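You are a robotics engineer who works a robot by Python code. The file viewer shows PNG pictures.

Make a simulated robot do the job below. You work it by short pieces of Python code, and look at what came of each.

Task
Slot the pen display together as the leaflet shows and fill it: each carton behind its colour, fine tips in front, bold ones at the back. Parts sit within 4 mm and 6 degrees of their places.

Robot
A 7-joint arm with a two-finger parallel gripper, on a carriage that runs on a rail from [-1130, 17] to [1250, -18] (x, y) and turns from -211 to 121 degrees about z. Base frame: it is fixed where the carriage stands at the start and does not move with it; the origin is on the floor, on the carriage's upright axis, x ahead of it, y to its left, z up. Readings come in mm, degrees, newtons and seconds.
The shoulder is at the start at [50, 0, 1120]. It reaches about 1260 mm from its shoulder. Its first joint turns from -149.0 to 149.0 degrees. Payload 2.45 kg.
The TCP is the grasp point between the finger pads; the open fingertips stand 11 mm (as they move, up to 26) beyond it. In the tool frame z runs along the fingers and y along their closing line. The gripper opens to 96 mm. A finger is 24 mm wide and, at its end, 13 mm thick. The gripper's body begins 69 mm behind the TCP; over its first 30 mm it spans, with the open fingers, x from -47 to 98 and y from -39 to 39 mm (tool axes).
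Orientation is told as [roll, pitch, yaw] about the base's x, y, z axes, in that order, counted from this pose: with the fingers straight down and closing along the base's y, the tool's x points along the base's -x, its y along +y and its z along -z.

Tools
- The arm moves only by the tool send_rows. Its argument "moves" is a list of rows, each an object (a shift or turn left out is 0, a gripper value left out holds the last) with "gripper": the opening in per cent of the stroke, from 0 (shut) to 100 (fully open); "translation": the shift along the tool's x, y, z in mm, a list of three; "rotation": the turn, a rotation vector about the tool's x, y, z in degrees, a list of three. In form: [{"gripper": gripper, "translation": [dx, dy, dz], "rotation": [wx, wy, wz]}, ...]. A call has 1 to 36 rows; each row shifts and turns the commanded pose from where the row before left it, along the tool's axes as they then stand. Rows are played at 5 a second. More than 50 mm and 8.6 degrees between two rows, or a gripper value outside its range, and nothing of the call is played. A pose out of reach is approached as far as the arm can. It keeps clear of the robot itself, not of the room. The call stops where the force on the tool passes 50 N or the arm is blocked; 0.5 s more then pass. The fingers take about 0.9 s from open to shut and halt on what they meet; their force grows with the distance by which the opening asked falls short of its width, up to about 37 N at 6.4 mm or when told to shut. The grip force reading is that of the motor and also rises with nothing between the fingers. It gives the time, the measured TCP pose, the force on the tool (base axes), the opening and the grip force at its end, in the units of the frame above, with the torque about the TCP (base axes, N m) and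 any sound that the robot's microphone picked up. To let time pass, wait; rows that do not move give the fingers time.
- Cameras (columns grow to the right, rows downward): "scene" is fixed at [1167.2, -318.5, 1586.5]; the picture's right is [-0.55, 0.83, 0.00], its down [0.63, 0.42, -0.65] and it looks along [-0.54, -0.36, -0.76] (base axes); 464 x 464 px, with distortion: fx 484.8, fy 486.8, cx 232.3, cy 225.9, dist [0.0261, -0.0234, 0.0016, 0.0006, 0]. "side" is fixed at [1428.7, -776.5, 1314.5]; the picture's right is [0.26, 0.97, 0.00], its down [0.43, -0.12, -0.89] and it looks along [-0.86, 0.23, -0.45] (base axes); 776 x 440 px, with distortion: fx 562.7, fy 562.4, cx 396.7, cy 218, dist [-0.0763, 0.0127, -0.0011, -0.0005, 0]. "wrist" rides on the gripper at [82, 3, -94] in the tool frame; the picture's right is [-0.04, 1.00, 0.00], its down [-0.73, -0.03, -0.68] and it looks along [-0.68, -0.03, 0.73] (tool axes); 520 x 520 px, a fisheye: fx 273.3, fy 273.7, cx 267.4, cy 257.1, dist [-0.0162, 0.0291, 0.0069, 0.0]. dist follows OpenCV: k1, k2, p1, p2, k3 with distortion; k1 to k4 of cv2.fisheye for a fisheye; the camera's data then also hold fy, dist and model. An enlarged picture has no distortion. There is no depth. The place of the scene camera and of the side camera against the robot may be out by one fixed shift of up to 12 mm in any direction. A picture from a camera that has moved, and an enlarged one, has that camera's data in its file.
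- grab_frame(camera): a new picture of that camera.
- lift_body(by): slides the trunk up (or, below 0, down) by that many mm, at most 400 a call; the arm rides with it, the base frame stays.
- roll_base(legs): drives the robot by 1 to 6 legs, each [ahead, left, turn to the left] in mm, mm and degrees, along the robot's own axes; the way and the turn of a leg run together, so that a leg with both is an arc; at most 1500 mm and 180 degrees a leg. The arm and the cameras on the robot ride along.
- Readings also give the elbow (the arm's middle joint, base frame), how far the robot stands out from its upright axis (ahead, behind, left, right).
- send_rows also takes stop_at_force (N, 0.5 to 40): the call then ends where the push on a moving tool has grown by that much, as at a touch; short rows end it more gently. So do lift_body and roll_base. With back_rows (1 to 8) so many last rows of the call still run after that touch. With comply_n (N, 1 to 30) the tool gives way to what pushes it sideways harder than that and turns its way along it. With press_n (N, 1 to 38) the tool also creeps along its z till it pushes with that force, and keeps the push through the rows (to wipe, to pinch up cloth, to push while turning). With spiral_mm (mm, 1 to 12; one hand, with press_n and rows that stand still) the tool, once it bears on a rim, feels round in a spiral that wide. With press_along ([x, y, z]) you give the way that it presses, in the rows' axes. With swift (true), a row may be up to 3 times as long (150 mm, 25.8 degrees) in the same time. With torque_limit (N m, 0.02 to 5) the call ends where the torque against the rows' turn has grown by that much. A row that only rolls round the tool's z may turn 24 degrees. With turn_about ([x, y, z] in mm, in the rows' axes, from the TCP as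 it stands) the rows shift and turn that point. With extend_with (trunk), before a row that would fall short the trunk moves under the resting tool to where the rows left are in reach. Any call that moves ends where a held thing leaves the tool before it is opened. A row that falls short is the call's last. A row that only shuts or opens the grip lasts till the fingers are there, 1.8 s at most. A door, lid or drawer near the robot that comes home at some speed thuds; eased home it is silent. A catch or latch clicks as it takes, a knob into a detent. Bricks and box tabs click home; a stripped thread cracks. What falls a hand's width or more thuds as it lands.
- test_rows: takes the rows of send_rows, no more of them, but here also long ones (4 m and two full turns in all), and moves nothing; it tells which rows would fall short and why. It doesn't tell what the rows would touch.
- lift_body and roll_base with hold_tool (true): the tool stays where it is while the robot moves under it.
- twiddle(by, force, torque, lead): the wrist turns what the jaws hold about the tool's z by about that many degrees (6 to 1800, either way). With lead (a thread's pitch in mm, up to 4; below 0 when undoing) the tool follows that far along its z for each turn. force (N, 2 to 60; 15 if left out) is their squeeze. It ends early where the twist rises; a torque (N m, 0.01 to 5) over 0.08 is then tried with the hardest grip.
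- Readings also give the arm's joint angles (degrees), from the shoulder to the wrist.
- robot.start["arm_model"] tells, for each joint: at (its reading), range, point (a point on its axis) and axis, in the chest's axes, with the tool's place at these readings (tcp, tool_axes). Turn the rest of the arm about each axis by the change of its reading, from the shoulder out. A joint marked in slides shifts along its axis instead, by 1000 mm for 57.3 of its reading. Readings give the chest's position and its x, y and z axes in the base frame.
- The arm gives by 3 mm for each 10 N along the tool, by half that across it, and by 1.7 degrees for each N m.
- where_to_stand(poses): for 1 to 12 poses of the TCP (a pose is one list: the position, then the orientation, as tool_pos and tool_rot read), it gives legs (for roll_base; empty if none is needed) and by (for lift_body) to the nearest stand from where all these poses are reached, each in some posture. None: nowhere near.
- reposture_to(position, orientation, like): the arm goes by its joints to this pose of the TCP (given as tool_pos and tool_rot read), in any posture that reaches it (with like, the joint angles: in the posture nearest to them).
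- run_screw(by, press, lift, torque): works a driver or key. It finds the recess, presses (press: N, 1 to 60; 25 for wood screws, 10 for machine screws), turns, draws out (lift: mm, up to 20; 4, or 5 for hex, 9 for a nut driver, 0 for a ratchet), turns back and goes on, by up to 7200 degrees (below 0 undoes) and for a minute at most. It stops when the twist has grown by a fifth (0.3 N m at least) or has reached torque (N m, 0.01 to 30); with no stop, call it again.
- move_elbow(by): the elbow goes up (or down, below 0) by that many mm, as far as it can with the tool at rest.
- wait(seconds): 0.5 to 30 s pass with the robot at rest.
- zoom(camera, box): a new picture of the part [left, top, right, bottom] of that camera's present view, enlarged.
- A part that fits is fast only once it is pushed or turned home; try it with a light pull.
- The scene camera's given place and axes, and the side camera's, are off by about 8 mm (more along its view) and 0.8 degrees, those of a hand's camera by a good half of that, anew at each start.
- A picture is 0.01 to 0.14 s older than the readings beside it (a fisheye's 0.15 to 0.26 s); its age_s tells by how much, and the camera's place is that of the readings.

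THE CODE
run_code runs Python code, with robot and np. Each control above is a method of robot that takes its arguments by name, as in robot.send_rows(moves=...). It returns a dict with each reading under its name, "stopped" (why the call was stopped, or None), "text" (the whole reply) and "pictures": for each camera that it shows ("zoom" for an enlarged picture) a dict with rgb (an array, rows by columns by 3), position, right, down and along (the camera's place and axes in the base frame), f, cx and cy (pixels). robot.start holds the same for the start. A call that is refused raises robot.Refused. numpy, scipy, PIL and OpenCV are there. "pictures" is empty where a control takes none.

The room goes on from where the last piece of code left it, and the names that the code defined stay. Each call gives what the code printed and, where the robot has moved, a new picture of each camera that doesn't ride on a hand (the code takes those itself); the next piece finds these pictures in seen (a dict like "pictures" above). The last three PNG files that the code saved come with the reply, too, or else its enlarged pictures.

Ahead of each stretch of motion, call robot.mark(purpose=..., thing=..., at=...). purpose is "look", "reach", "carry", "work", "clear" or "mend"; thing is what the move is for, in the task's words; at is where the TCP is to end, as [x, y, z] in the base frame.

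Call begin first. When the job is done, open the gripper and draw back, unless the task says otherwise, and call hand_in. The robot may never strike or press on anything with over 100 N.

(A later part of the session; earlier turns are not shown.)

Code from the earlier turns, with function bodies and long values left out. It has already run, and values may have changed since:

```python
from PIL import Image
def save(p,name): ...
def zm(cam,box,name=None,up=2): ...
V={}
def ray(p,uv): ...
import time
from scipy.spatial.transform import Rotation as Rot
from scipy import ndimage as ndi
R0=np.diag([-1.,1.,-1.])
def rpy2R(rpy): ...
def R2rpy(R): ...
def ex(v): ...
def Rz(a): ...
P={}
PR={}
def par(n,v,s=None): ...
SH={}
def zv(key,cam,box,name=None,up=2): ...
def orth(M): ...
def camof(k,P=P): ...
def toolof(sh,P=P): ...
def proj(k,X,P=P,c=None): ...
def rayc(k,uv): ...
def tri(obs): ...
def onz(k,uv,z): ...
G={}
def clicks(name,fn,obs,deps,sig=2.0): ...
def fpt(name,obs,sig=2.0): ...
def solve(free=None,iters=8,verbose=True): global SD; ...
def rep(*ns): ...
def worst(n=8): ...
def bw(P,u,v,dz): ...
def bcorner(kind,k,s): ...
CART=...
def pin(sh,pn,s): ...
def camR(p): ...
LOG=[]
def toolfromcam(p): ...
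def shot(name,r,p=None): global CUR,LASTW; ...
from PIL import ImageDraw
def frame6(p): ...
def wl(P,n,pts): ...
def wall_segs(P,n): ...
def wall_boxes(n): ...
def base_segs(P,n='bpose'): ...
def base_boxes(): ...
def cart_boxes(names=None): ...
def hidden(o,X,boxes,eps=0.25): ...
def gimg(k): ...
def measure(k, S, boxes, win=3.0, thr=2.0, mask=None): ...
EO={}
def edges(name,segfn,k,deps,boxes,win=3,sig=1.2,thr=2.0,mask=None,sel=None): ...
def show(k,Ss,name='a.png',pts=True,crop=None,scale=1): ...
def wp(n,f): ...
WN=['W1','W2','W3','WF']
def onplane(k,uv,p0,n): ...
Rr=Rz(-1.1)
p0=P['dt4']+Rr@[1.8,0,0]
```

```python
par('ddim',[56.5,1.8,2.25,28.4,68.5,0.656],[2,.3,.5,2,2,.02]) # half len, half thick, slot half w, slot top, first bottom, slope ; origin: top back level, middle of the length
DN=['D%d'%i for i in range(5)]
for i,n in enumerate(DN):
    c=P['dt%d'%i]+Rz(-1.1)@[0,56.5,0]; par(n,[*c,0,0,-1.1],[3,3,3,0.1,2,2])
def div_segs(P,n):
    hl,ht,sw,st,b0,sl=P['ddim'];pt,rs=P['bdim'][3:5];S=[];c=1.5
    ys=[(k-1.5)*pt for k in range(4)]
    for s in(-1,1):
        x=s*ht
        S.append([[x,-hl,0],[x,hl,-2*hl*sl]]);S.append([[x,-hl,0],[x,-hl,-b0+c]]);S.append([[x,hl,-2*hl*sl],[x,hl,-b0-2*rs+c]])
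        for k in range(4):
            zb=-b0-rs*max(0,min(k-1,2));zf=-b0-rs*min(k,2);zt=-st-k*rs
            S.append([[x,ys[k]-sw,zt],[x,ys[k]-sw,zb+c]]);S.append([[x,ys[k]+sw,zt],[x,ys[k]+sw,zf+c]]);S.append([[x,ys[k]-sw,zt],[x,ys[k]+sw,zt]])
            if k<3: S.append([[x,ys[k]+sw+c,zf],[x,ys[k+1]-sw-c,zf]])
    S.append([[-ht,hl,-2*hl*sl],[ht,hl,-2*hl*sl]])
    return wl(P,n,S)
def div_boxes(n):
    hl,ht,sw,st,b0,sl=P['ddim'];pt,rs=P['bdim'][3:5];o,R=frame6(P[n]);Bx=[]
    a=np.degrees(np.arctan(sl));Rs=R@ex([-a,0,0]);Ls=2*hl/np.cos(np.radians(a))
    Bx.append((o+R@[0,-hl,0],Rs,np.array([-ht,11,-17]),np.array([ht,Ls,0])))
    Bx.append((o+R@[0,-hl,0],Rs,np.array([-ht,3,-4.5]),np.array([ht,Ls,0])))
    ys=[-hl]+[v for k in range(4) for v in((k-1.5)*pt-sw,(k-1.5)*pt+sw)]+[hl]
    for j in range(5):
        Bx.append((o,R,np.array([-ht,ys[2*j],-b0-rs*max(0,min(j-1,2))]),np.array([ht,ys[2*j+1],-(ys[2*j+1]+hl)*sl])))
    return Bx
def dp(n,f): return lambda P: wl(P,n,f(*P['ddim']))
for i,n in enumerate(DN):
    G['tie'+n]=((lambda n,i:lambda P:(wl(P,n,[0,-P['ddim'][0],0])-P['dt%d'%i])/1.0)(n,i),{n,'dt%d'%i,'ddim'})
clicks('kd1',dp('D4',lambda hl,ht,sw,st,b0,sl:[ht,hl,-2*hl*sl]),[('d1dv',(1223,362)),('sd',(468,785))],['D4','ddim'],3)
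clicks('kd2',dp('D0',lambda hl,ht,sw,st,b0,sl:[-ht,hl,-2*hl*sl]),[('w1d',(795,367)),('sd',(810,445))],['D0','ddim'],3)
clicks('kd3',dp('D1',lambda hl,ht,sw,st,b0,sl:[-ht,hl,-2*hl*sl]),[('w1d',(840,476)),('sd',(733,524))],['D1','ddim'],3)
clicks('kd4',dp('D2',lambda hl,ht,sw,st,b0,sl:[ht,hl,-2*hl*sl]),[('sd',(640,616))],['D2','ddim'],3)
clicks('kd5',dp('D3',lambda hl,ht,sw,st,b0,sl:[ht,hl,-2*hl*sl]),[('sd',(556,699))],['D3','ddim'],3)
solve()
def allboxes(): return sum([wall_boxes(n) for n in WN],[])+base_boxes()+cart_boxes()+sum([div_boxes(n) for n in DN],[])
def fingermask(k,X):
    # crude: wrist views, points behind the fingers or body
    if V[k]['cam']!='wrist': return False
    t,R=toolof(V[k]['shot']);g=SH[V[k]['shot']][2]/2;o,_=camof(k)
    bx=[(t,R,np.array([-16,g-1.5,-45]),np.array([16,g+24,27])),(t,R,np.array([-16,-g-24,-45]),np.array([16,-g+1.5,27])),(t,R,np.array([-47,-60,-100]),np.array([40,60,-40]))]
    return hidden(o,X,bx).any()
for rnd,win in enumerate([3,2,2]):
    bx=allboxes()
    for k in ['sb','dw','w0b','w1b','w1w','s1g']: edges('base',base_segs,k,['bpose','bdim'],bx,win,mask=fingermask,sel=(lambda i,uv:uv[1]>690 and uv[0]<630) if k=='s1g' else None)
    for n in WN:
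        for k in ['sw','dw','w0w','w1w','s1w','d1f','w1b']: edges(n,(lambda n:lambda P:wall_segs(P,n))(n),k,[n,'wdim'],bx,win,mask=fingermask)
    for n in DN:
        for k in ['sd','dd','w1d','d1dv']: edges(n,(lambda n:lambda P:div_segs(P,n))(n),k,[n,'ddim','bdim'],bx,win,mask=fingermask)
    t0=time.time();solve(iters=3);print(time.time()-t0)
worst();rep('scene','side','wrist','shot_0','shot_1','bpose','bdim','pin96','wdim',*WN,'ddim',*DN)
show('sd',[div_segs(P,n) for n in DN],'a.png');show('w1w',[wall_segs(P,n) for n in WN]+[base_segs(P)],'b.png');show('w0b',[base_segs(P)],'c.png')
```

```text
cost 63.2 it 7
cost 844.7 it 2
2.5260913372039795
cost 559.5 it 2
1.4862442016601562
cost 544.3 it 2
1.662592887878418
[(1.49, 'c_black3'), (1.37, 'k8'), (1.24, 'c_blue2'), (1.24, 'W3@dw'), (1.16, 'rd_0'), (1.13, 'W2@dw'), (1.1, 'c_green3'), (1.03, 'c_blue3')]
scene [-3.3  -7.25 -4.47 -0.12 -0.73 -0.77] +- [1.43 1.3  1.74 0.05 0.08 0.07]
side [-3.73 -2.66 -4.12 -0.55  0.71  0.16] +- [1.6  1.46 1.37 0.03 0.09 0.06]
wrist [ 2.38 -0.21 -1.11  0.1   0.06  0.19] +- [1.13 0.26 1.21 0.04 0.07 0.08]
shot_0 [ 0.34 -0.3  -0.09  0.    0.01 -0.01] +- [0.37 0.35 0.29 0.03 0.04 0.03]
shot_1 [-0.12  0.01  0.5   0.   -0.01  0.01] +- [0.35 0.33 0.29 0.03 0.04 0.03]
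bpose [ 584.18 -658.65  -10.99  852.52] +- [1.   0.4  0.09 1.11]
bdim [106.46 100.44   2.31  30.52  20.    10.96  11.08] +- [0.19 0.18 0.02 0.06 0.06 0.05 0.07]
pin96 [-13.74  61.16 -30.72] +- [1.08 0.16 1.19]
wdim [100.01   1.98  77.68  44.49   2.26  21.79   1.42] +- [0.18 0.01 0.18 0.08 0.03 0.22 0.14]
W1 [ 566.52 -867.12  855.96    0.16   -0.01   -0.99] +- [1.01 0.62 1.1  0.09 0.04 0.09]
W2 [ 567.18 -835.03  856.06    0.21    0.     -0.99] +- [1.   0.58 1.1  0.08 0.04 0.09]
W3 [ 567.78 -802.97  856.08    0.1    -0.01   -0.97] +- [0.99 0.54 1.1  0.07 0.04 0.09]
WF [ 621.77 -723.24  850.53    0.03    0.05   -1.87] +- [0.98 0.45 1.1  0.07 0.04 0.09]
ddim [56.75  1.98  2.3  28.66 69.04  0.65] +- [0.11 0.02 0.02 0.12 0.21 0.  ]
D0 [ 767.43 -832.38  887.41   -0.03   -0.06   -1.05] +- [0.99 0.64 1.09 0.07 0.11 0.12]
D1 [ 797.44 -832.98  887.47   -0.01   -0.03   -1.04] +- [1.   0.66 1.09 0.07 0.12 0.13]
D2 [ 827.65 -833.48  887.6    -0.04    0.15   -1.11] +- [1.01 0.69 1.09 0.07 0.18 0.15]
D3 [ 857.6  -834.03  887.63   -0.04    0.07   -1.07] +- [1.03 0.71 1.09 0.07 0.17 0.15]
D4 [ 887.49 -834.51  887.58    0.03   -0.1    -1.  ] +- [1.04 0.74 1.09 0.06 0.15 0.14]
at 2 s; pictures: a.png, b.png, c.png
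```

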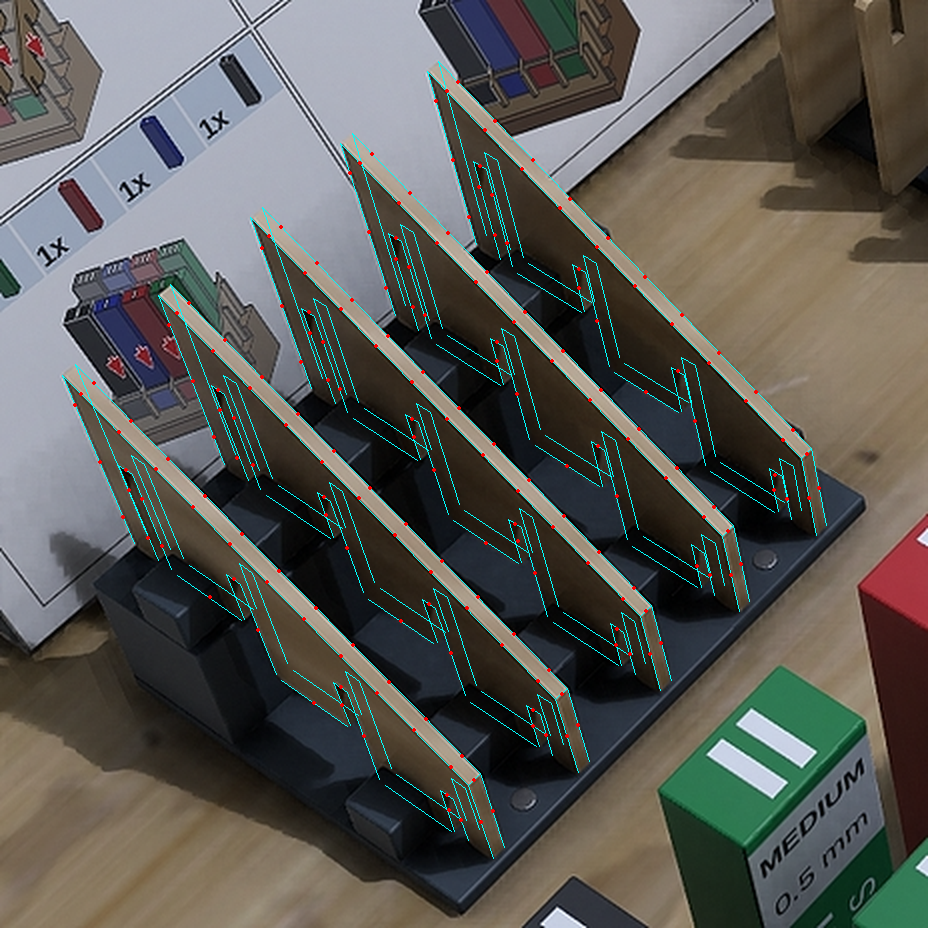

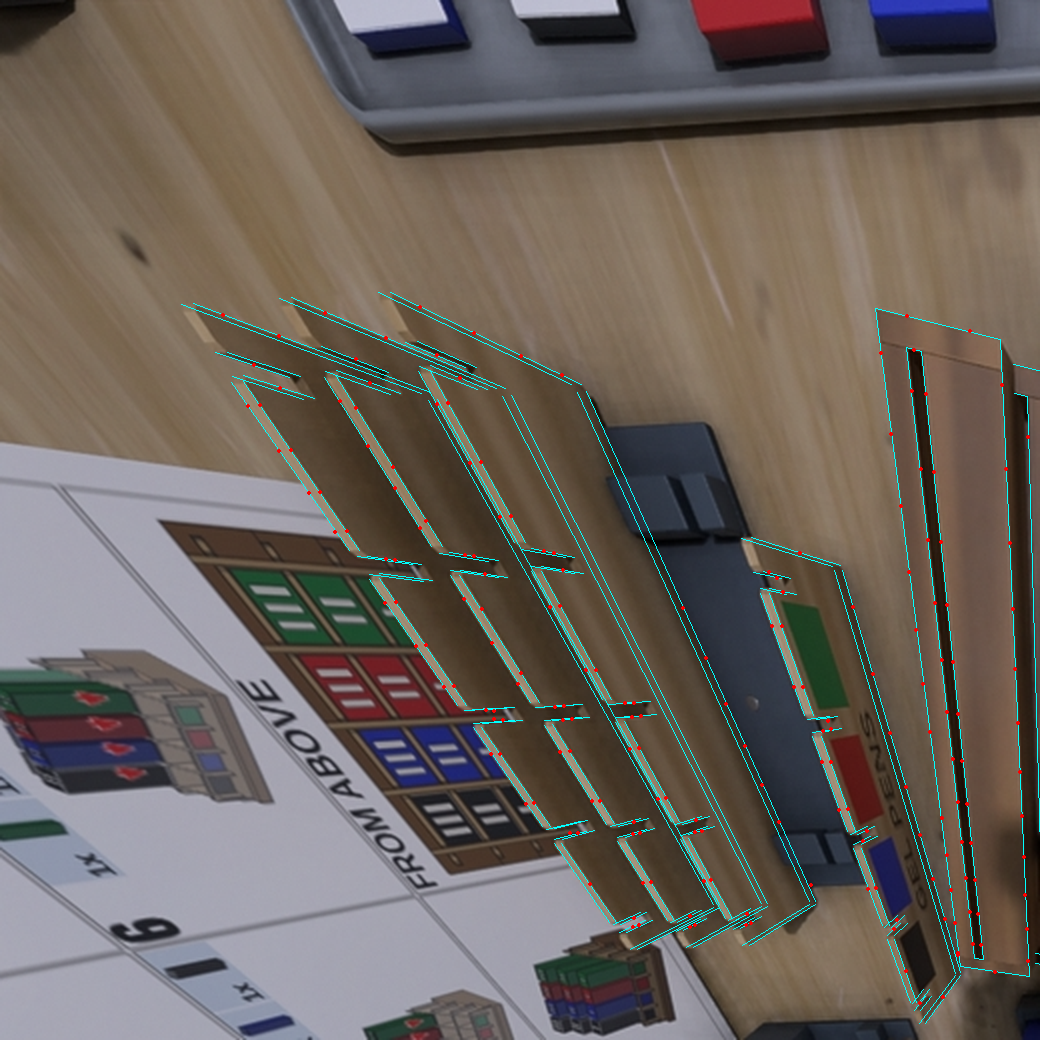

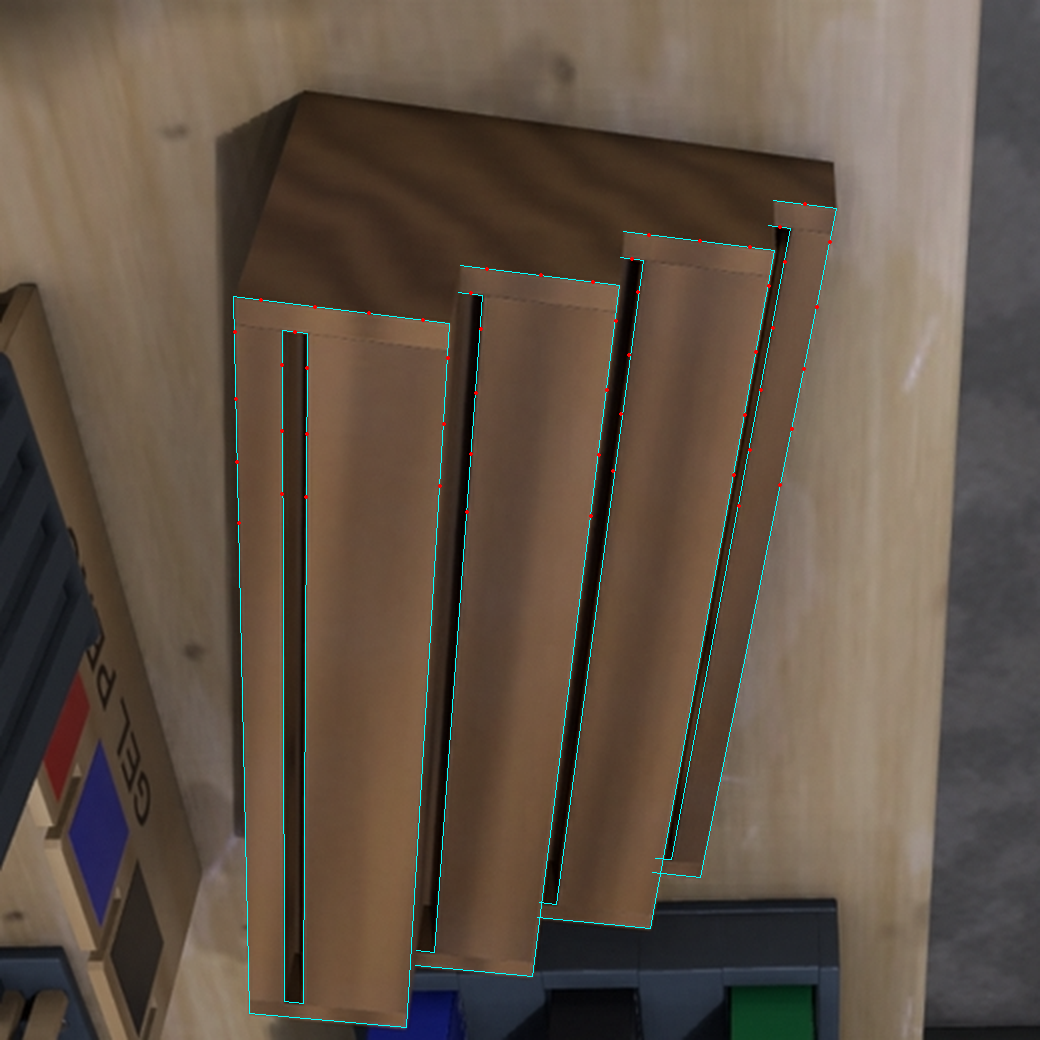

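```python
from scipy.spatial.transform import Slerp
def RY(yaw,pitch=0,roll=0): return rpy2R([roll,pitch,yaw])
CMD=[x.copy() for x in toolof('1')]; GRIP=100.
def plan(wps,v=42,w=7.8,acc=16,vend=None,start=None):
    # wps: (pos,R or None,blend radius,gap mm or None); returns list of (pos,R,grip%)
    p0,Rs=start or CMD;pts=[np.array(p0,float)];Rl=[Rs];rad=[0];gl=[GRIP]
    for p,R,b,g in wps:
        pts.append(np.array(p,float));Rl.append(Rl[-1] if R is None else R);rad.append(b);gl.append(gl[-1] if g is None else g/0.96)
    n=len(pts);ln=[max(np.linalg.norm(pts[i+1]-pts[i]),1e-6) for i in range(n-1)]
    U=[0.];X=[pts[0]]
    def line(u0,u1,i):
        for u in np.linspace(u0,u1,40)[1:]: U.append(i+u);X.append(pts[i]+(pts[i+1]-pts[i])*u)
    a=0
    for i in range(n-1):
        if i<n-2:
            b0=min(rad[i+1]/ln[i],1-a);b1=min(rad[i+1]/ln[i+1],1 if i==n-3 else .5 if rad[i+2]>0 else 1)
            line(a,1-b0,i);A=X[-1];C=pts[i+1]+(pts[i+2]-pts[i+1])*b1
            for s in np.linspace(0,1,40)[1:]: U.append(i+1-b0+s*(b0+b1));X.append((1-s)**2*A+2*s*(1-s)*pts[i+1]+s*s*C)
            a=b1
        else: line(a,1,i)
    U=np.clip(np.array(U),0,n-1);X=np.array(X);sl=Slerp(np.arange(n),Rot.from_matrix(Rl));Rr=sl(U)
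    da=np.degrees((Rr[:-1].inv()*Rr[1:]).magnitude());ds=np.maximum(np.linalg.norm(np.diff(X,axis=0),axis=1),da*v/w)+1e-9
    s=np.r_[0,np.cumsum(ds)];L=s[-1]
    sg=np.linspace(0,L,2001);sm=(sg[1:]+sg[:-1])/2
    vel=np.minimum(v,np.minimum(np.sqrt(2*acc*sm),np.sqrt(2*(vend or acc)*(L-sm))))
    T=np.r_[0,np.cumsum(np.diff(sg)/vel)];N=max(1,int(np.ceil(T[-1])));sk=np.interp(np.linspace(0,T[-1],N+1)[1:],T,sg)
    out=[]
    for q in sk:
        u=float(np.interp(q,s,U));out.append((np.array([np.interp(q,s,X[:,j]) for j in range(3)]),sl(min(u,n-1)).as_matrix(),gl[min(int(np.ceil(u-1e-9)),n-1)]))
    return out
def torows(seq,start=None):
    p,R=start or CMD;rows=[]
    for q,Q,g in seq:
        rows.append({'gripper':float(np.clip(g,0,100)),'translation':[float(x) for x in R.T@(q-p)],'rotation':[float(x) for x in Rot.from_matrix(R.T@Q).as_rotvec(degrees=True)]});p,R=q,Q
    return rows
def brief(r):
    print('t',r['clock'],'pos',r['tool_pos'],'rot',r['tool_rot'],'F',r['force'],'T',r['wrist_torque'],'gap',r['finger_gap'],'gf',r['finger_force'],'stop',r['stopped'],'| cmd',CMD[0].round(2),R2rpy(CMD[1]).round(2))
    ex_=[l for l in r['text'].split('\n') if not any(l.startswith(k) for k in ['clock','tool_','force:','wrist_t','finger_','joint a','elbow','trunk t','robot x','stands','chest'])]
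    if ex_: print('   ',ex_)
def run(seq,**kw):
    global CMD,GRIP,LAST
    r=robot.send_rows(moves=torows(seq),**kw);LAST=r
    CMD=[seq[-1][0].copy(),seq[-1][1].copy()];GRIP=seq[-1][2];brief(r);return r
def hold(gap=None,n=1,at=None):
    p,R=at or CMD; return [(p.copy(),R.copy(),GRIP if gap is None else gap/0.96)]*n
for tgt in [([887.5,-834.5,850],-91),([887.5,-834.5,1020],-91),([955,-667,930],-1),([955,-667,1150],-1),([497,-590,900],-101),([680,-600,1150],-11),([566,-867,850],-1)]:
    print(tgt,robot.test_rows(moves=torows([(np.array(tgt[0],float),RY(tgt[1]),20)]))['text'])
# leaflet plane
print('leaflet corner',tri([('sd',(30,655)),('dd',(355,885))]))
```

```text
([887.5, -834.5, 850], -91) every row is in reach
([887.5, -834.5, 1020], -91) every row is in reach
([955, -667, 930], -1) every row is in reach
([955, -667, 1150], -1) every row is in reach
([497, -590, 900], -101) every row is in reach
([680, -600, 1150], -11) every row is in reach
([566, -867, 850], -1) every row is in reach
leaflet corner (array([ 913.2 , -918.3 ,  779.36]), [0.72, 0.72])
at 2 s; pictures: scene, side
```

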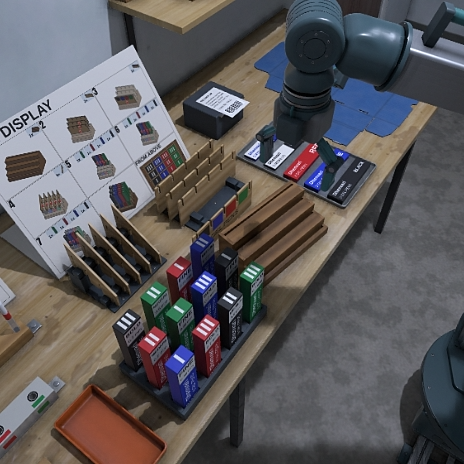

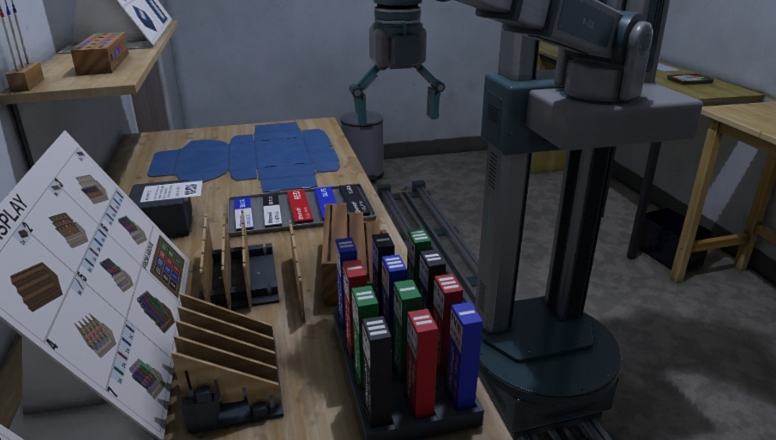

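```python
w=P['W3'].copy()
robot.mark(purpose='reach',thing='cross wall',at=[float(w[0]),float(w[1]),float(w[2]-5)])
seq=plan([([w[0],w[1],960],RY(w[5]),70,16),([w[0],w[1],w[2]+36],None,0,None)])
print(len(seq));r=run(seq)
print(shot('2',r));save(LASTW,'a.png')
p=zv('w2a','wrist',[150,20,380,330],'b.png')
p=zv('d2g','side',[180,150,310,260],'c.png')
```

```text
11
t 5.0 pos [570.9, -803.9, 894.0] rot [-0.1, 0.1, -0.9] F [-0.5, -0.1, 0.8] T [0.04, 0.02, 0.02] gap 15.8 gf 0.1 stop None | cmd [ 567.78 -802.97  892.08] [ 0.    0.   -0.97]
    ["joints allow a turn about the tool's z of: [240.0, -90.0]"]
(array([ 569.04338684, -803.58253296,  894.02254824]), array([[-0.9998546 ,  0.01702326, -0.00099596],
       [ 0.01702419,  0.99985465, -0.00092538],
       [ 0.00098006, -0.0009422 , -0.99999908]]))
at 5 s; pictures: scene, side, a.png, b.png, c.png
```

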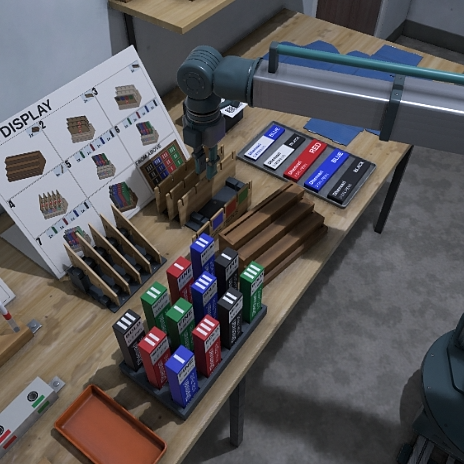

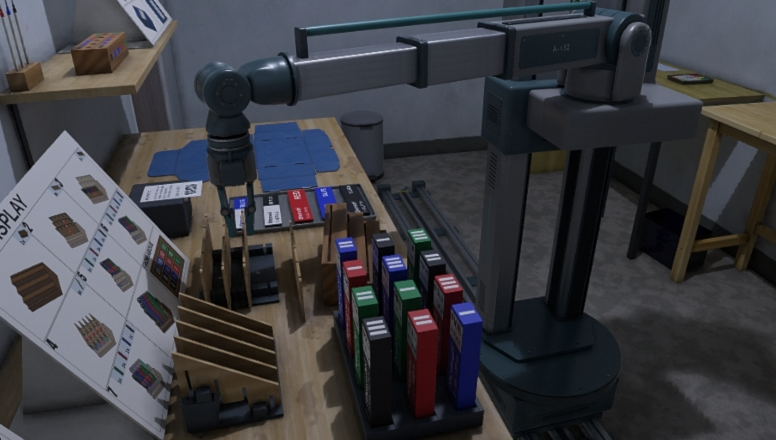

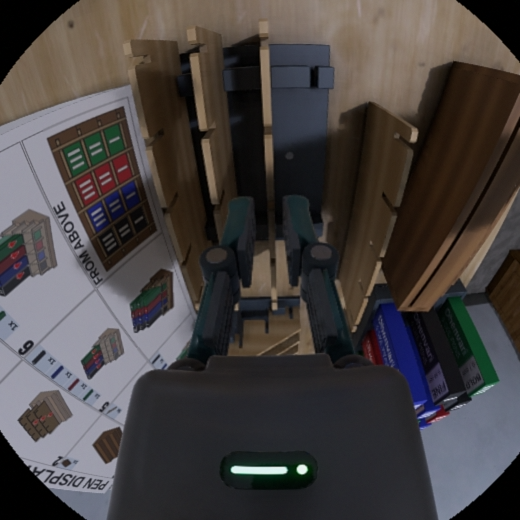

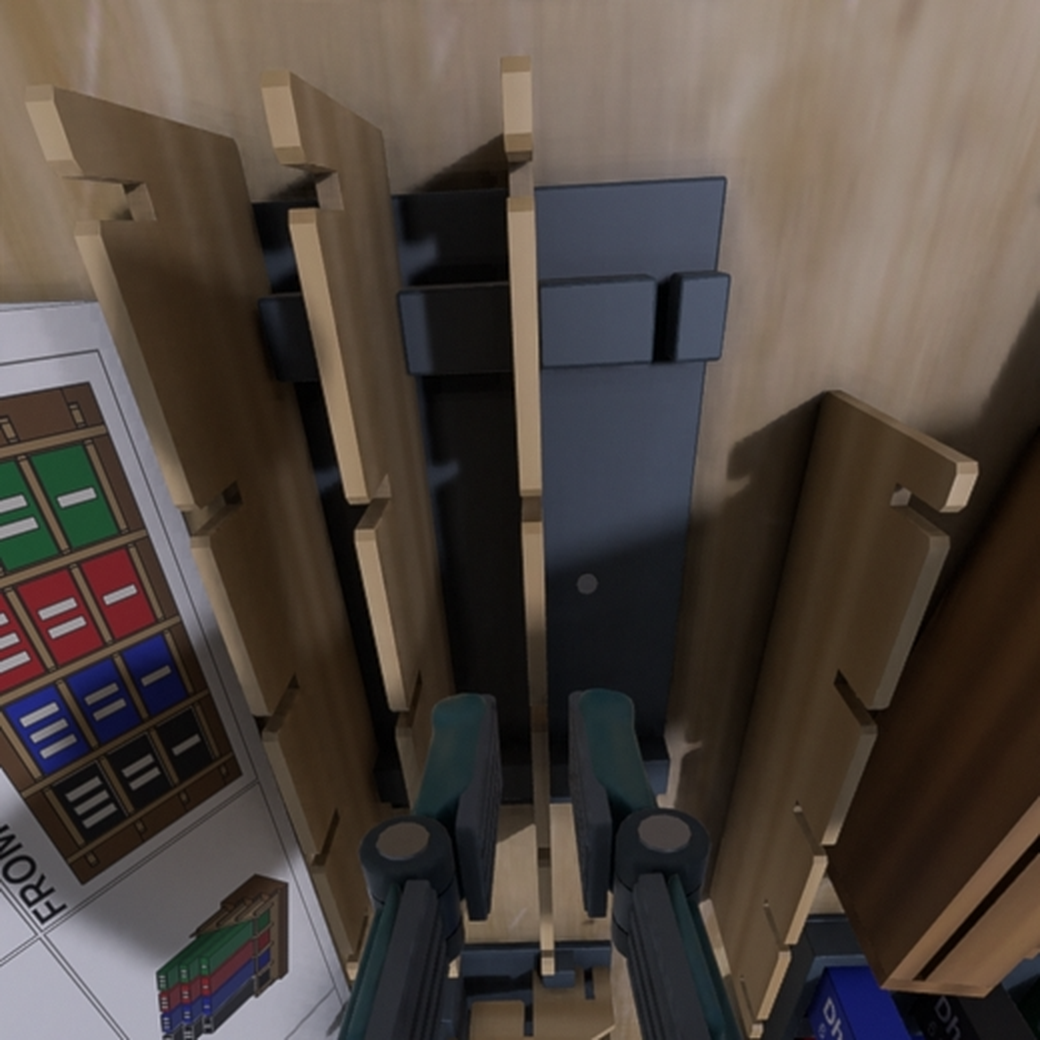

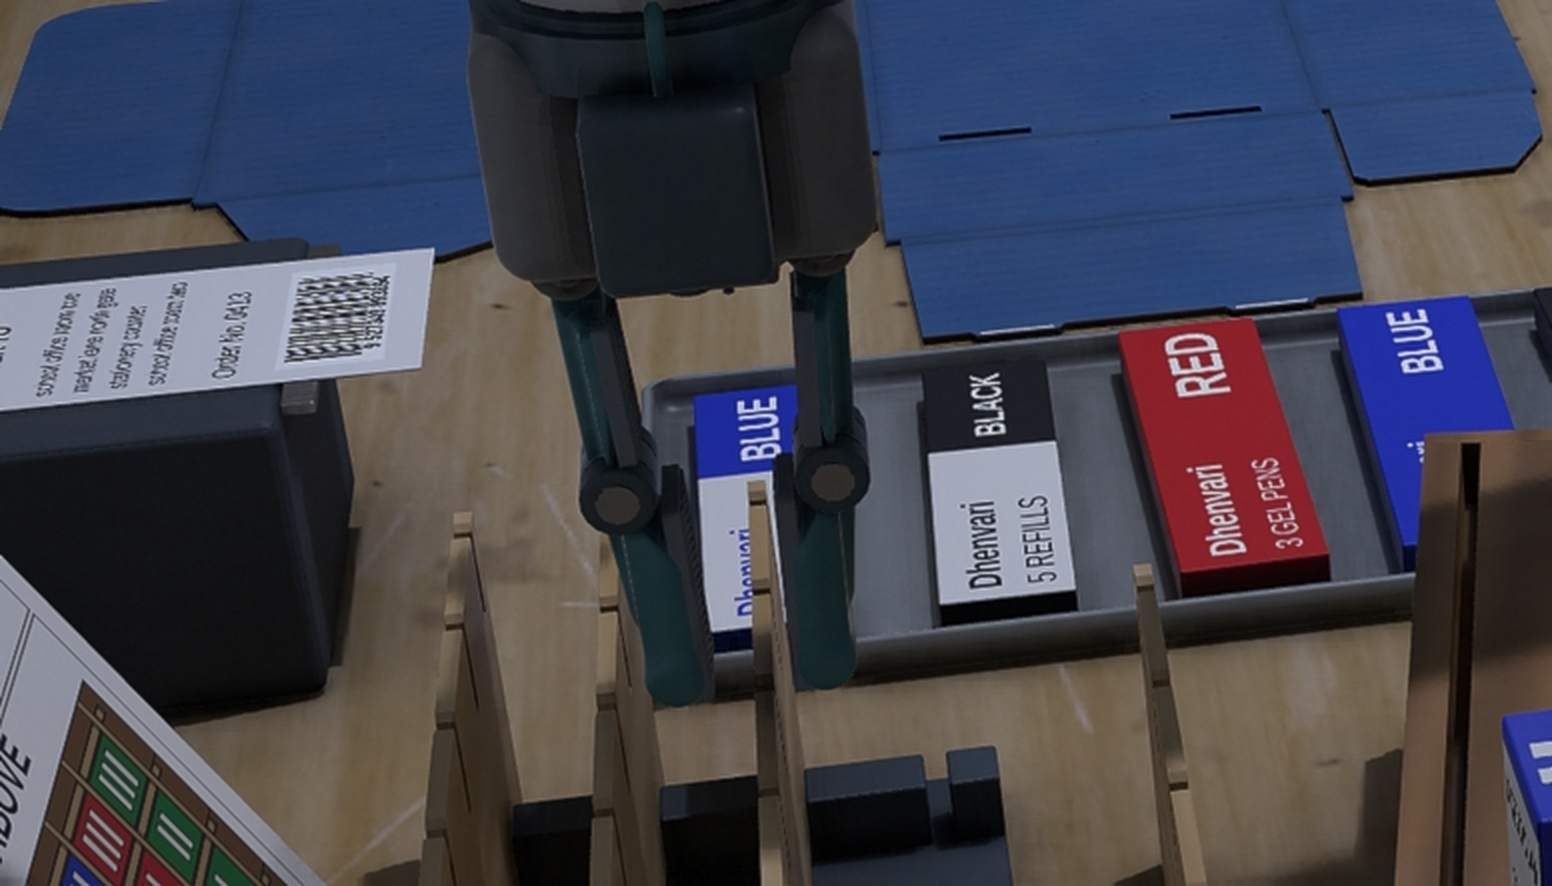

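```python
p=zv('s2g','scene',[170,120,250,200],'a.png')
par('pin16',[-13.7,21.2,-17],[2,3,5])
def pin2(sh,pn,s,sx):
    def fn(P):
        t,R=toolof(sh,P); return t+R@(P[pn]*[sx,s,1])
    return fn
clicks('p2a',pin2('2','pin16',-1,1),[('d2g',(617,504))],['pin16','shot_2'])
clicks('p2b',pin2('2','pin16',1,1),[('d2g',(833,482))],['pin16','shot_2'])
clicks('p2c',pin2('2','pin16',-1,-1),[('w2a',(402,840))],['pin16','shot_2'])
clicks('p2d',pin2('2','pin16',1,-1),[('w2a',(664,832))],['pin16','shot_2'])
clicks('p1c',pin2('1','pin96',-1,-1),[('w1d',(618,939))],['pin96','shot_1'],4)
G['pinx']=(lambda P:np.array([(P['pin16'][0]-P['pin96'][0])/0.05]),{'pin16','pin96'})
clicks('k20',wp('W3',lambda hl,ht,h,pt,nw,nd,c:[-hl,0,-c]),[('w2a',(515,57))],['W3','wdim'],3)
clicks('k21',wp('W3',lambda hl,ht,h,pt,nw,nd,c:[hl,0,-c]),[('w2a',(548,973))],['W3','wdim'],3)
clicks('k22',wp('W1',lambda hl,ht,h,pt,nw,nd,c:[-hl,0,-c]),[('w2a',(38,86))],['W1','wdim'],3)
clicks('k23',wp('WF',lambda hl,ht,h,pt,nw,nd,c:[-hl+c,ht,0]),[('w2a',(977,465))],['WF','wdim'],4)
clicks('rivet',lambda P:P['rivet'],[('sw',(577,598)),('dw',(573,507)),('w1w',(752,703)),('w2a',(587,583)),('d1f',(393,132))],['rivet'])
solve(iters=4)
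bx=allboxes()
for win in (3,2):
    for n in WN: edges(n,(lambda n:lambda P:wall_segs(P,n))(n),'w2a',[n,'wdim'],bx,win,mask=fingermask)
    solve(iters=3)
worst();rep('scene','side','wrist','shot_0','shot_1','shot_2','bpose','bdim','pin96','pin16','wdim',*WN)
t,R=toolof('2');print(t,R2rpy(R),LOG[-1])
show('w2a',[wall_segs(P,n) for n in WN],'b.png')
```

```text
cost 562.6 it 3
cost 623.1 it 2
cost 602.6 it 2
[(1.47, 'c_black3'), (1.38, 'rd_2'), (1.32, 'k8'), (1.31, 'k23'), (1.28, 'p2d'), (1.27, 'W3@dw'), (1.22, 'c_blue2'), (1.17, 'p1c')]
scene [-4.51 -6.61 -4.46 -0.13 -0.75 -0.85] +- [0.95 1.07 1.46 0.05 0.06 0.06]
side [-4.65 -1.49 -4.28 -0.53  0.67  0.1 ] +- [1.07 1.17 1.24 0.03 0.07 0.05]
wrist [ 3.39 -0.56 -1.56  0.11  0.15  0.15] +- [0.25 0.18 1.11 0.04 0.06 0.07]
shot_0 [ 0.46 -0.3  -0.28  0.01  0.   -0.01] +- [0.32 0.32 0.27 0.03 0.03 0.03]
shot_1 [-0.06  0.41  0.31  0.02 -0.02 -0.01] +- [0.28 0.29 0.26 0.03 0.03 0.03]
shot_2 [ 0.24 -0.55  0.33 -0.01  0.01  0.01] +- [0.3  0.3  0.3  0.03 0.04 0.03]
bpose [ 583.4  -658.22  -10.91  852.76] +- [0.31 0.28 0.07 1.08]
bdim [106.44 100.42   2.31  30.52  19.97  10.96  11.09] +- [0.13 0.13 0.02 0.04 0.05 0.05 0.07]
pin96 [-12.86  61.15 -31.06] +- [0.28 0.13 1.11]
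pin16 [-12.85  21.2  -14.25] +- [0.29 0.19 1.14]
wdim [99.95  1.98 77.55 44.48  2.27 21.77  1.41] +- [0.12 0.01 0.14 0.06 0.03 0.21 0.13]
W1 [ 566.08 -866.61  856.11    0.19   -0.01   -0.91] +- [0.39 0.38 1.07 0.08 0.04 0.08]
W2 [ 566.64 -834.57  856.18    0.24    0.     -0.92] +- [0.36 0.35 1.07 0.07 0.04 0.07]
W3 [ 567.21 -802.5   856.25    0.18    0.     -0.93] +- [0.34 0.33 1.07 0.06 0.04 0.07]
WF [ 620.98 -722.82  850.55    0.11    0.02   -1.78] +- [0.32 0.3  1.07 0.06 0.04 0.07]
[ 569.28302788 -804.1335597   894.35335735] [-0.06805421  0.06742265 -0.96668748] ('2', array([ 1.85661316, -0.31746704, -0.02254824]), array([-0.04601578,  0.04384647,  0.07546157]))
at 5 s; pictures: a.png, b.png
```

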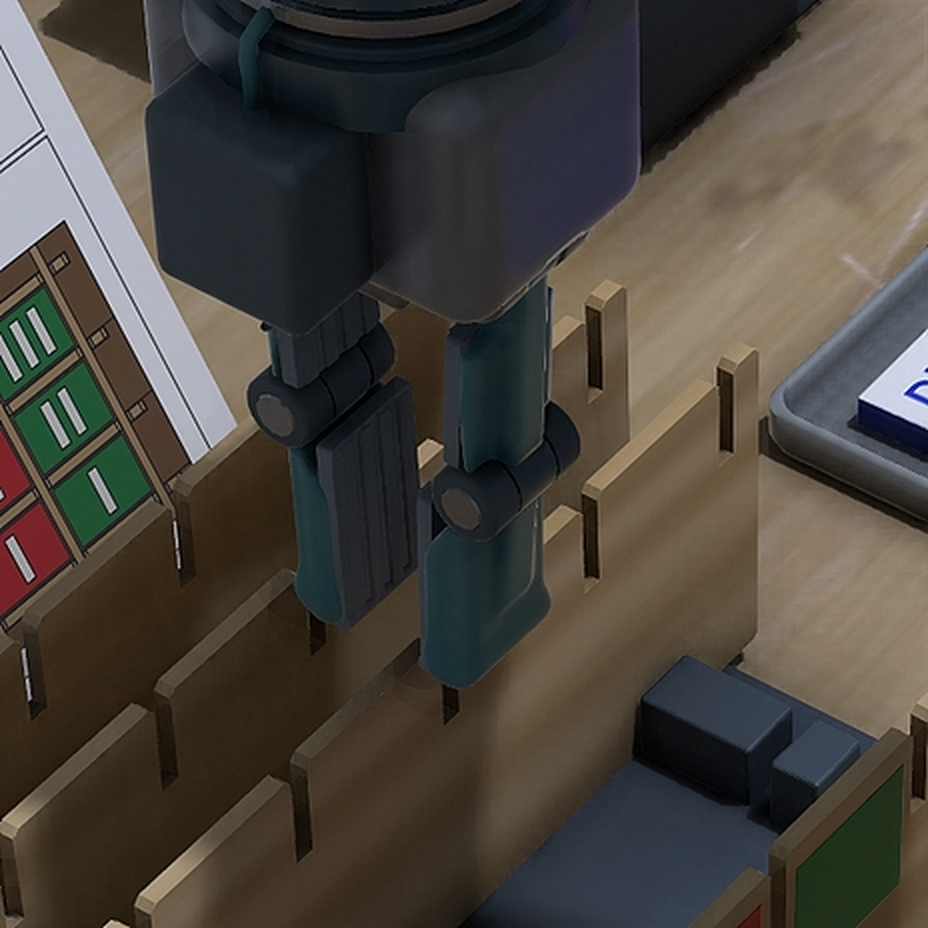

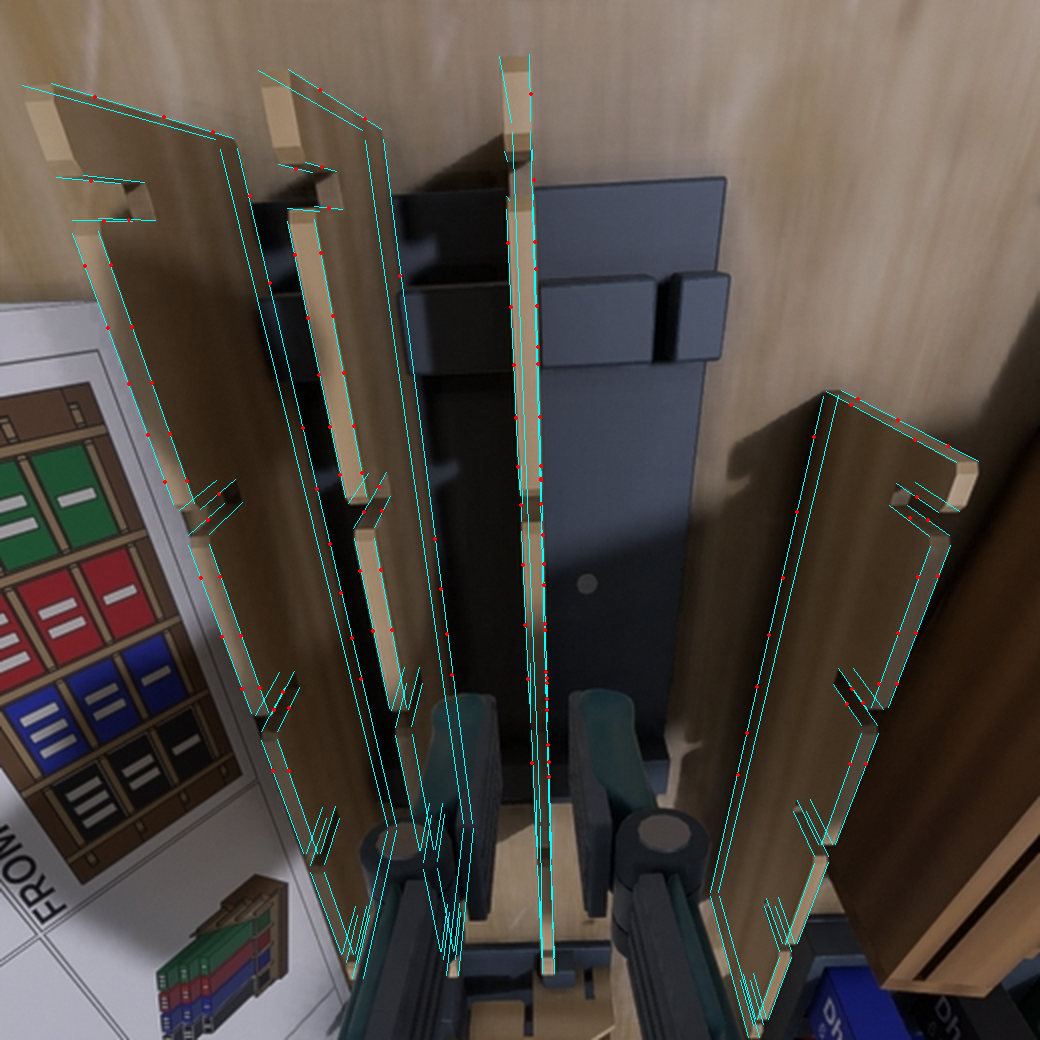

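```python
clicks('p2a',pin2('2','pin16',-1,1),[('d2g',(617,504)),('s2g',(274,413))],['pin16','shot_2'])
clicks('p2b',pin2('2','pin16',1,1),[('d2g',(833,482)),('s2g',(459,510))],['pin16','shot_2'])
solve(iters=3);rep('wrist','pin16','pin96','W3')
t,R=toolof('2')
for k,uv,sh,pp in [('d2g',(828,688),'2',None),('d2g',(678,705),'2',None),('d1g',(1190,808),'1',None),('d0g',(1066,744),'0',None)]:
    t_,R_=toolof(sh); print((onplane(k,uv,t_+R_@[-11,0,0],R_[:,0])-t_)@R_)
OFF=[]
def rebase(sh):
    global CMD
    t,R=toolof(sh);d=t-CMD[0];a=Rot.from_matrix(R@CMD[1].T).as_rotvec(degrees=True);OFF.append((sh,d,a));print('actual-cmd',d.round(2),a.round(2));CMD=[t.copy(),R.copy()]
rebase('2')
w=P['W3'].copy()
robot.mark(purpose='reach',thing='cross wall',at=[float(w[0]),float(w[1]),float(w[2]-2)])
seq=plan([([w[0],w[1],w[2]+22],RY(w[5]),8,None),([w[0],w[1],w[2]-2],None,0,None)],v=20,acc=10)
r=run(seq+hold(None,1,seq[-1][:2])+hold(0,2,seq[-1][:2]))
shot('3',r);p=zv('w3a','wrist',[150,0,380,330],'b.png');p=zv('d3g','side',[180,190,310,300],'c.png')
```

```text
cost 605.9 it 2
wrist [ 3.57 -0.56 -1.57  0.1   0.16  0.14] +- [0.22 0.18 1.11 0.04 0.06 0.07]
pin16 [-13.02  21.16 -14.21] +- [0.25 0.16 1.13]
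pin96 [-13.02  61.14 -31.15] +- [0.25 0.13 1.11]
W3 [ 567.09 -802.48  856.26    0.18    0.     -0.92] +- [0.33 0.33 1.07 0.06 0.04 0.07]
[-11.          14.89371587  34.06193142]
[-11.         -15.09093408  33.96560413]
[-11.          54.74578582  16.68353875]
[-11.          55.3378711   16.64903116]
actual-cmd [ 1.56 -1.16  2.27] [-0.07  0.07 -0.  ]
t 7.2 pos [567.3, -801.0, 851.5] rot [-0.5, -0.1, -0.8] F [0.7, -2.7, 0.4] T [-0.11, 0.0, 0.01] gap 3.9 gf 35.2 stop None | cmd [ 567.09 -802.48  854.26] [ 0.    0.   -0.92]
    ['mean force: [-0.04, -1.27, 0.15]', "joints allow a turn about the tool's z of: [240.0, -90.0]"]
at 7 s; pictures: scene, side, b.png, c.png
```

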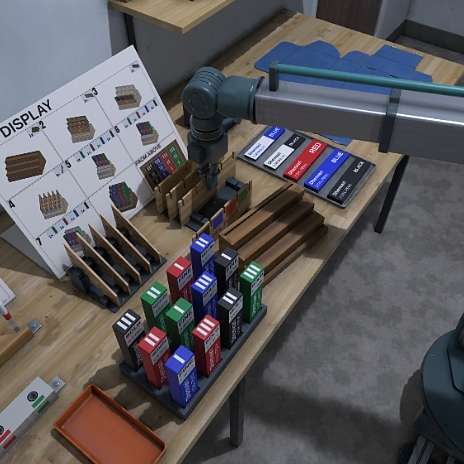

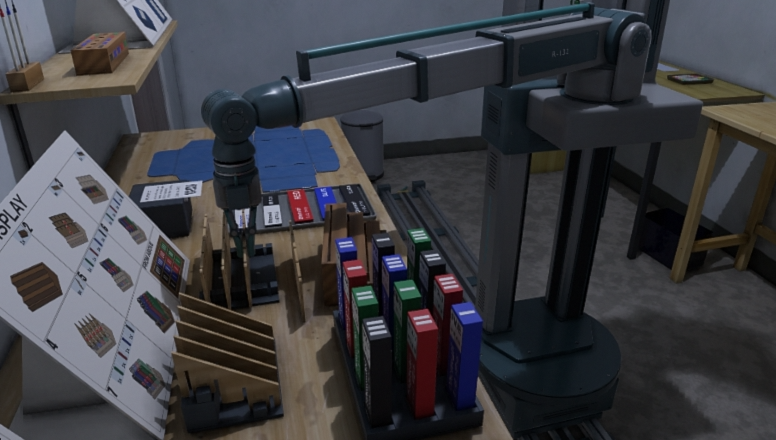

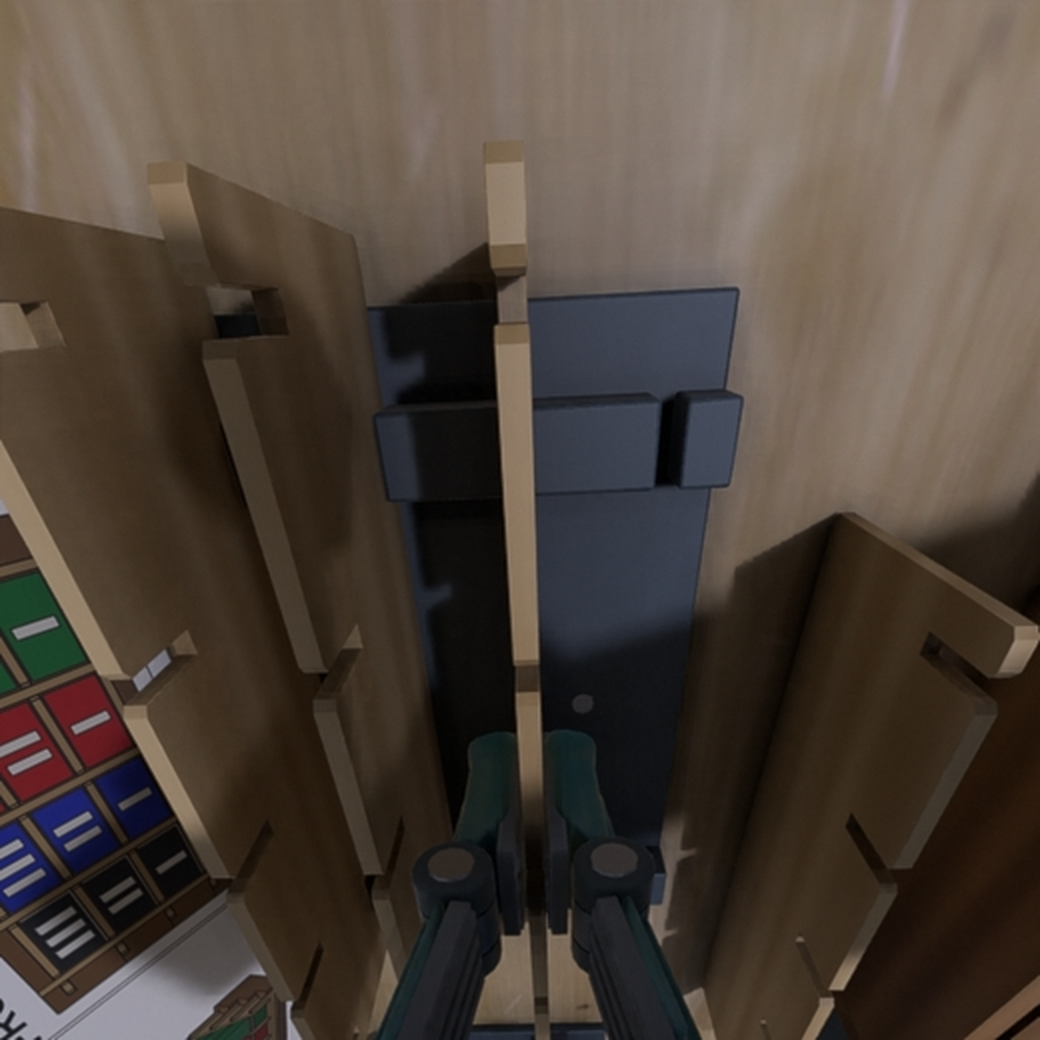

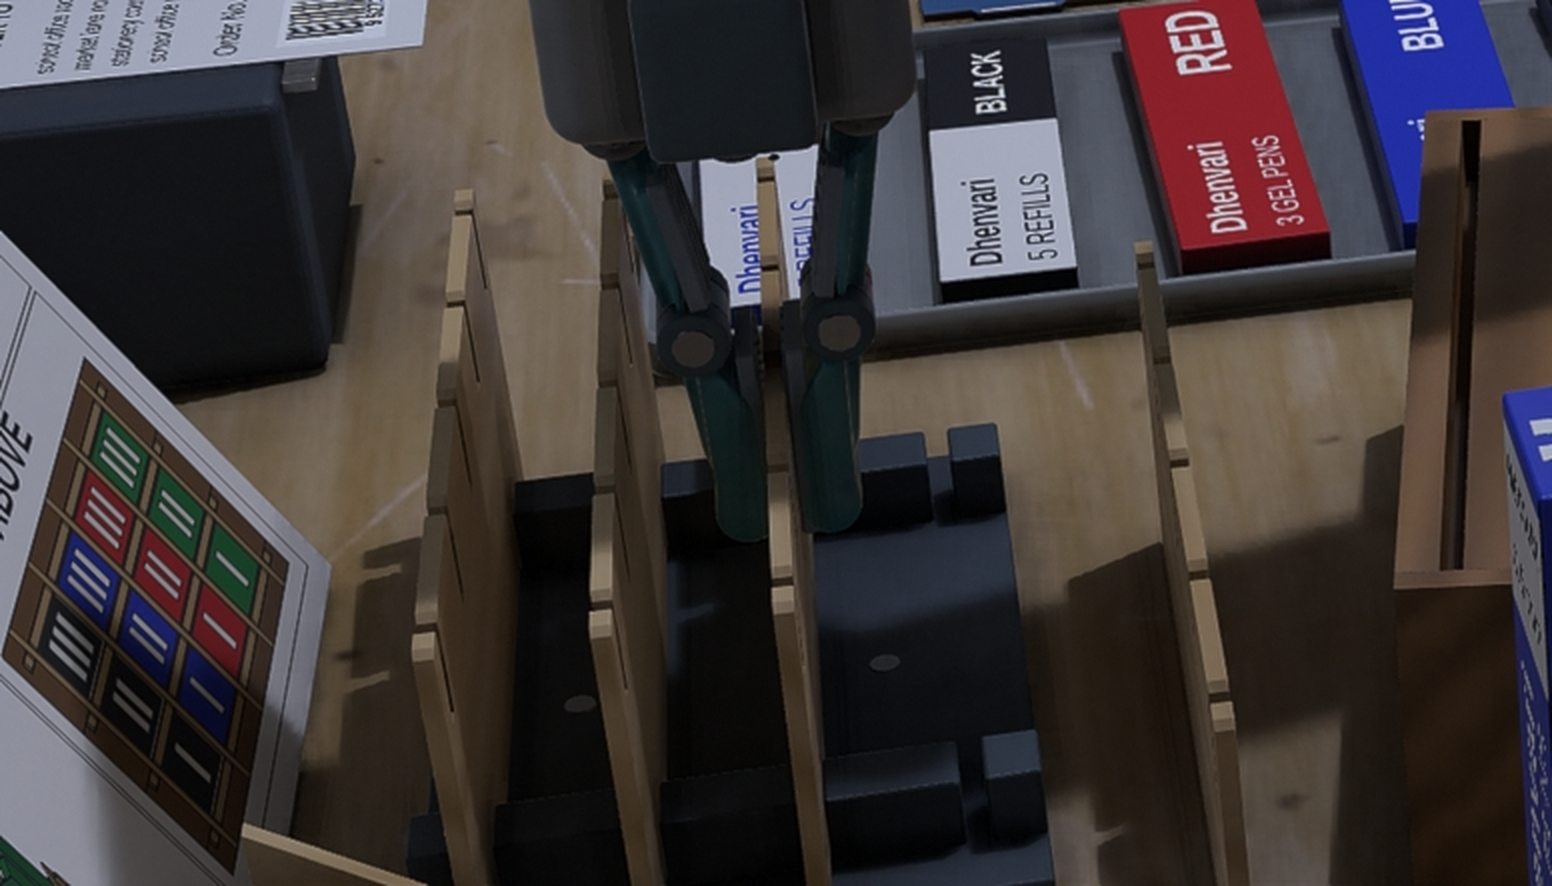

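```python
def inhand(n,sh):
    # pose of part n in the tool frame of shot sh
    t,R=toolof(sh);o,Q=frame6(P[n]);return R.T@(o-t),R.T@Q
def newpose(n,o,Q,sig=[3,3,3,2,2,2]):
    yaw=np.degrees(np.arctan2(Q[1,0],Q[0,0]));rv=Rot.from_matrix(Rz(-yaw)@Q).as_rotvec(degrees=True)
    par(n,[*o,rv[0],rv[1],yaw+rv[2]],sig)
def wseg(n): return lambda P:wall_segs(P,n)
p=zv('s3g','scene',[165,140,250,235],'a.png')
o,Q=frame6(P['W3']);newpose('W3b',o+[0,0.9,0],Q)
bx=sum([wall_boxes(n) for n in ['W1','W2','W3b','WF']],[])+base_boxes()+cart_boxes()
def gmask(k,X,sh=None):
    t,R=toolof(V[k]['shot']);g=SH[V[k]['shot']][2]/2;o,_=camof(k)
    bx=[(t,R,np.array([-15,g-1,-28]),np.array([15,g+23,30])),(t,R,np.array([-15,-g-23,-28]),np.array([15,-g+1,30])),(t,R,np.array([-15,-g-30,-70]),np.array([15,-10,-25])),(t,R,np.array([-15,10,-70]),np.array([15,g+30,-25])),(t,R,np.array([-50,-42,-230]),np.array([42,42,-64]))]
    if V[k]['cam']!='wrist': bx.append((t,R,np.array([40,-25,-140]),np.array([100,25,-66])))
    return hidden(o,X,bx,0).any()
for win in (6,3,2):
    for n in ['W1','W2','WF','W3b']:
        for k in (['w3a','d3g','s3g'] if n=='W3b' else ['w3a']): edges(n,wseg(n),k,[n,'wdim'],bx,win,mask=gmask)
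    solve(free=['shot_3','W3b'],iters=3)
par('pin4',[-13.02,15.2,-14.5],[.05,2,3])
clicks('p3a',pin2('3','pin4',-1,1),[('d3g',(693,348))],['pin4','shot_3'])
clicks('p3b',pin2('3','pin4',1,1),[('d3g',(839,331))],['pin4','shot_3'])
clicks('p3c',pin2('3','pin4',-1,-1),[('w3a',(451,863))],['pin4','shot_3'])
clicks('p3d',pin2('3','pin4',1,-1),[('w3a',(615,859))],['pin4','shot_3'])
solve(iters=3);worst()
rep('wrist','shot_3','W3','W3b','pin4');t,R=toolof('3');print(t,R2rpy(R),LOG[-1]);a,b=inhand('W3b','3');print(a,Rot.from_matrix(R0@b).as_rotvec(degrees=True))
show('w3a',[wall_segs(P,n) for n in ['W1','W2','W3b','WF']],'b.png')
```

```text
cost 170.2 it 2
cost 41.1 it 2
cost 33.2 it 2
cost 636.8 it 2
[(1.69, 'rd_3'), (1.48, 'p2d'), (1.47, 'c_black3'), (1.31, 'k23'), (1.3, 'k8'), (1.27, 'W3@dw'), (1.25, 'p2c'), (1.23, 'p2b')]
wrist [ 3.34 -0.73 -1.27  0.12  0.19  0.12] +- [0.19 0.16 0.98 0.04 0.05 0.06]
shot_3 [-0.04 -0.05  0.16  0.03  0.02  0.02] +- [0.24 0.24 0.25 0.04 0.04 0.03]
W3 [ 567.38 -802.48  856.09    0.17    0.     -0.9 ] +- [0.28 0.26 0.96 0.06 0.04 0.07]
W3b [ 567.56 -800.82  856.38   -0.88    0.08   -0.97] +- [0.31 0.26 1.01 0.21 0.27 0.08]
pin4 [-13.02  14.69 -15.97] +- [0.05 0.2  1.  ]
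[ 565.56094353 -801.26387194  850.45610439] [-0.50884224 -0.02710991 -0.91235162] ('3', array([1.6961625 , 0.2119518 , 1.19997973]), array([ 0.03565081, -0.05260235,  0.13113325]))
[-1.99659344  0.42543861 -5.92584932] [-0.36912182  0.11075189 -0.05753949]
at 7 s; pictures: a.png, b.png
```

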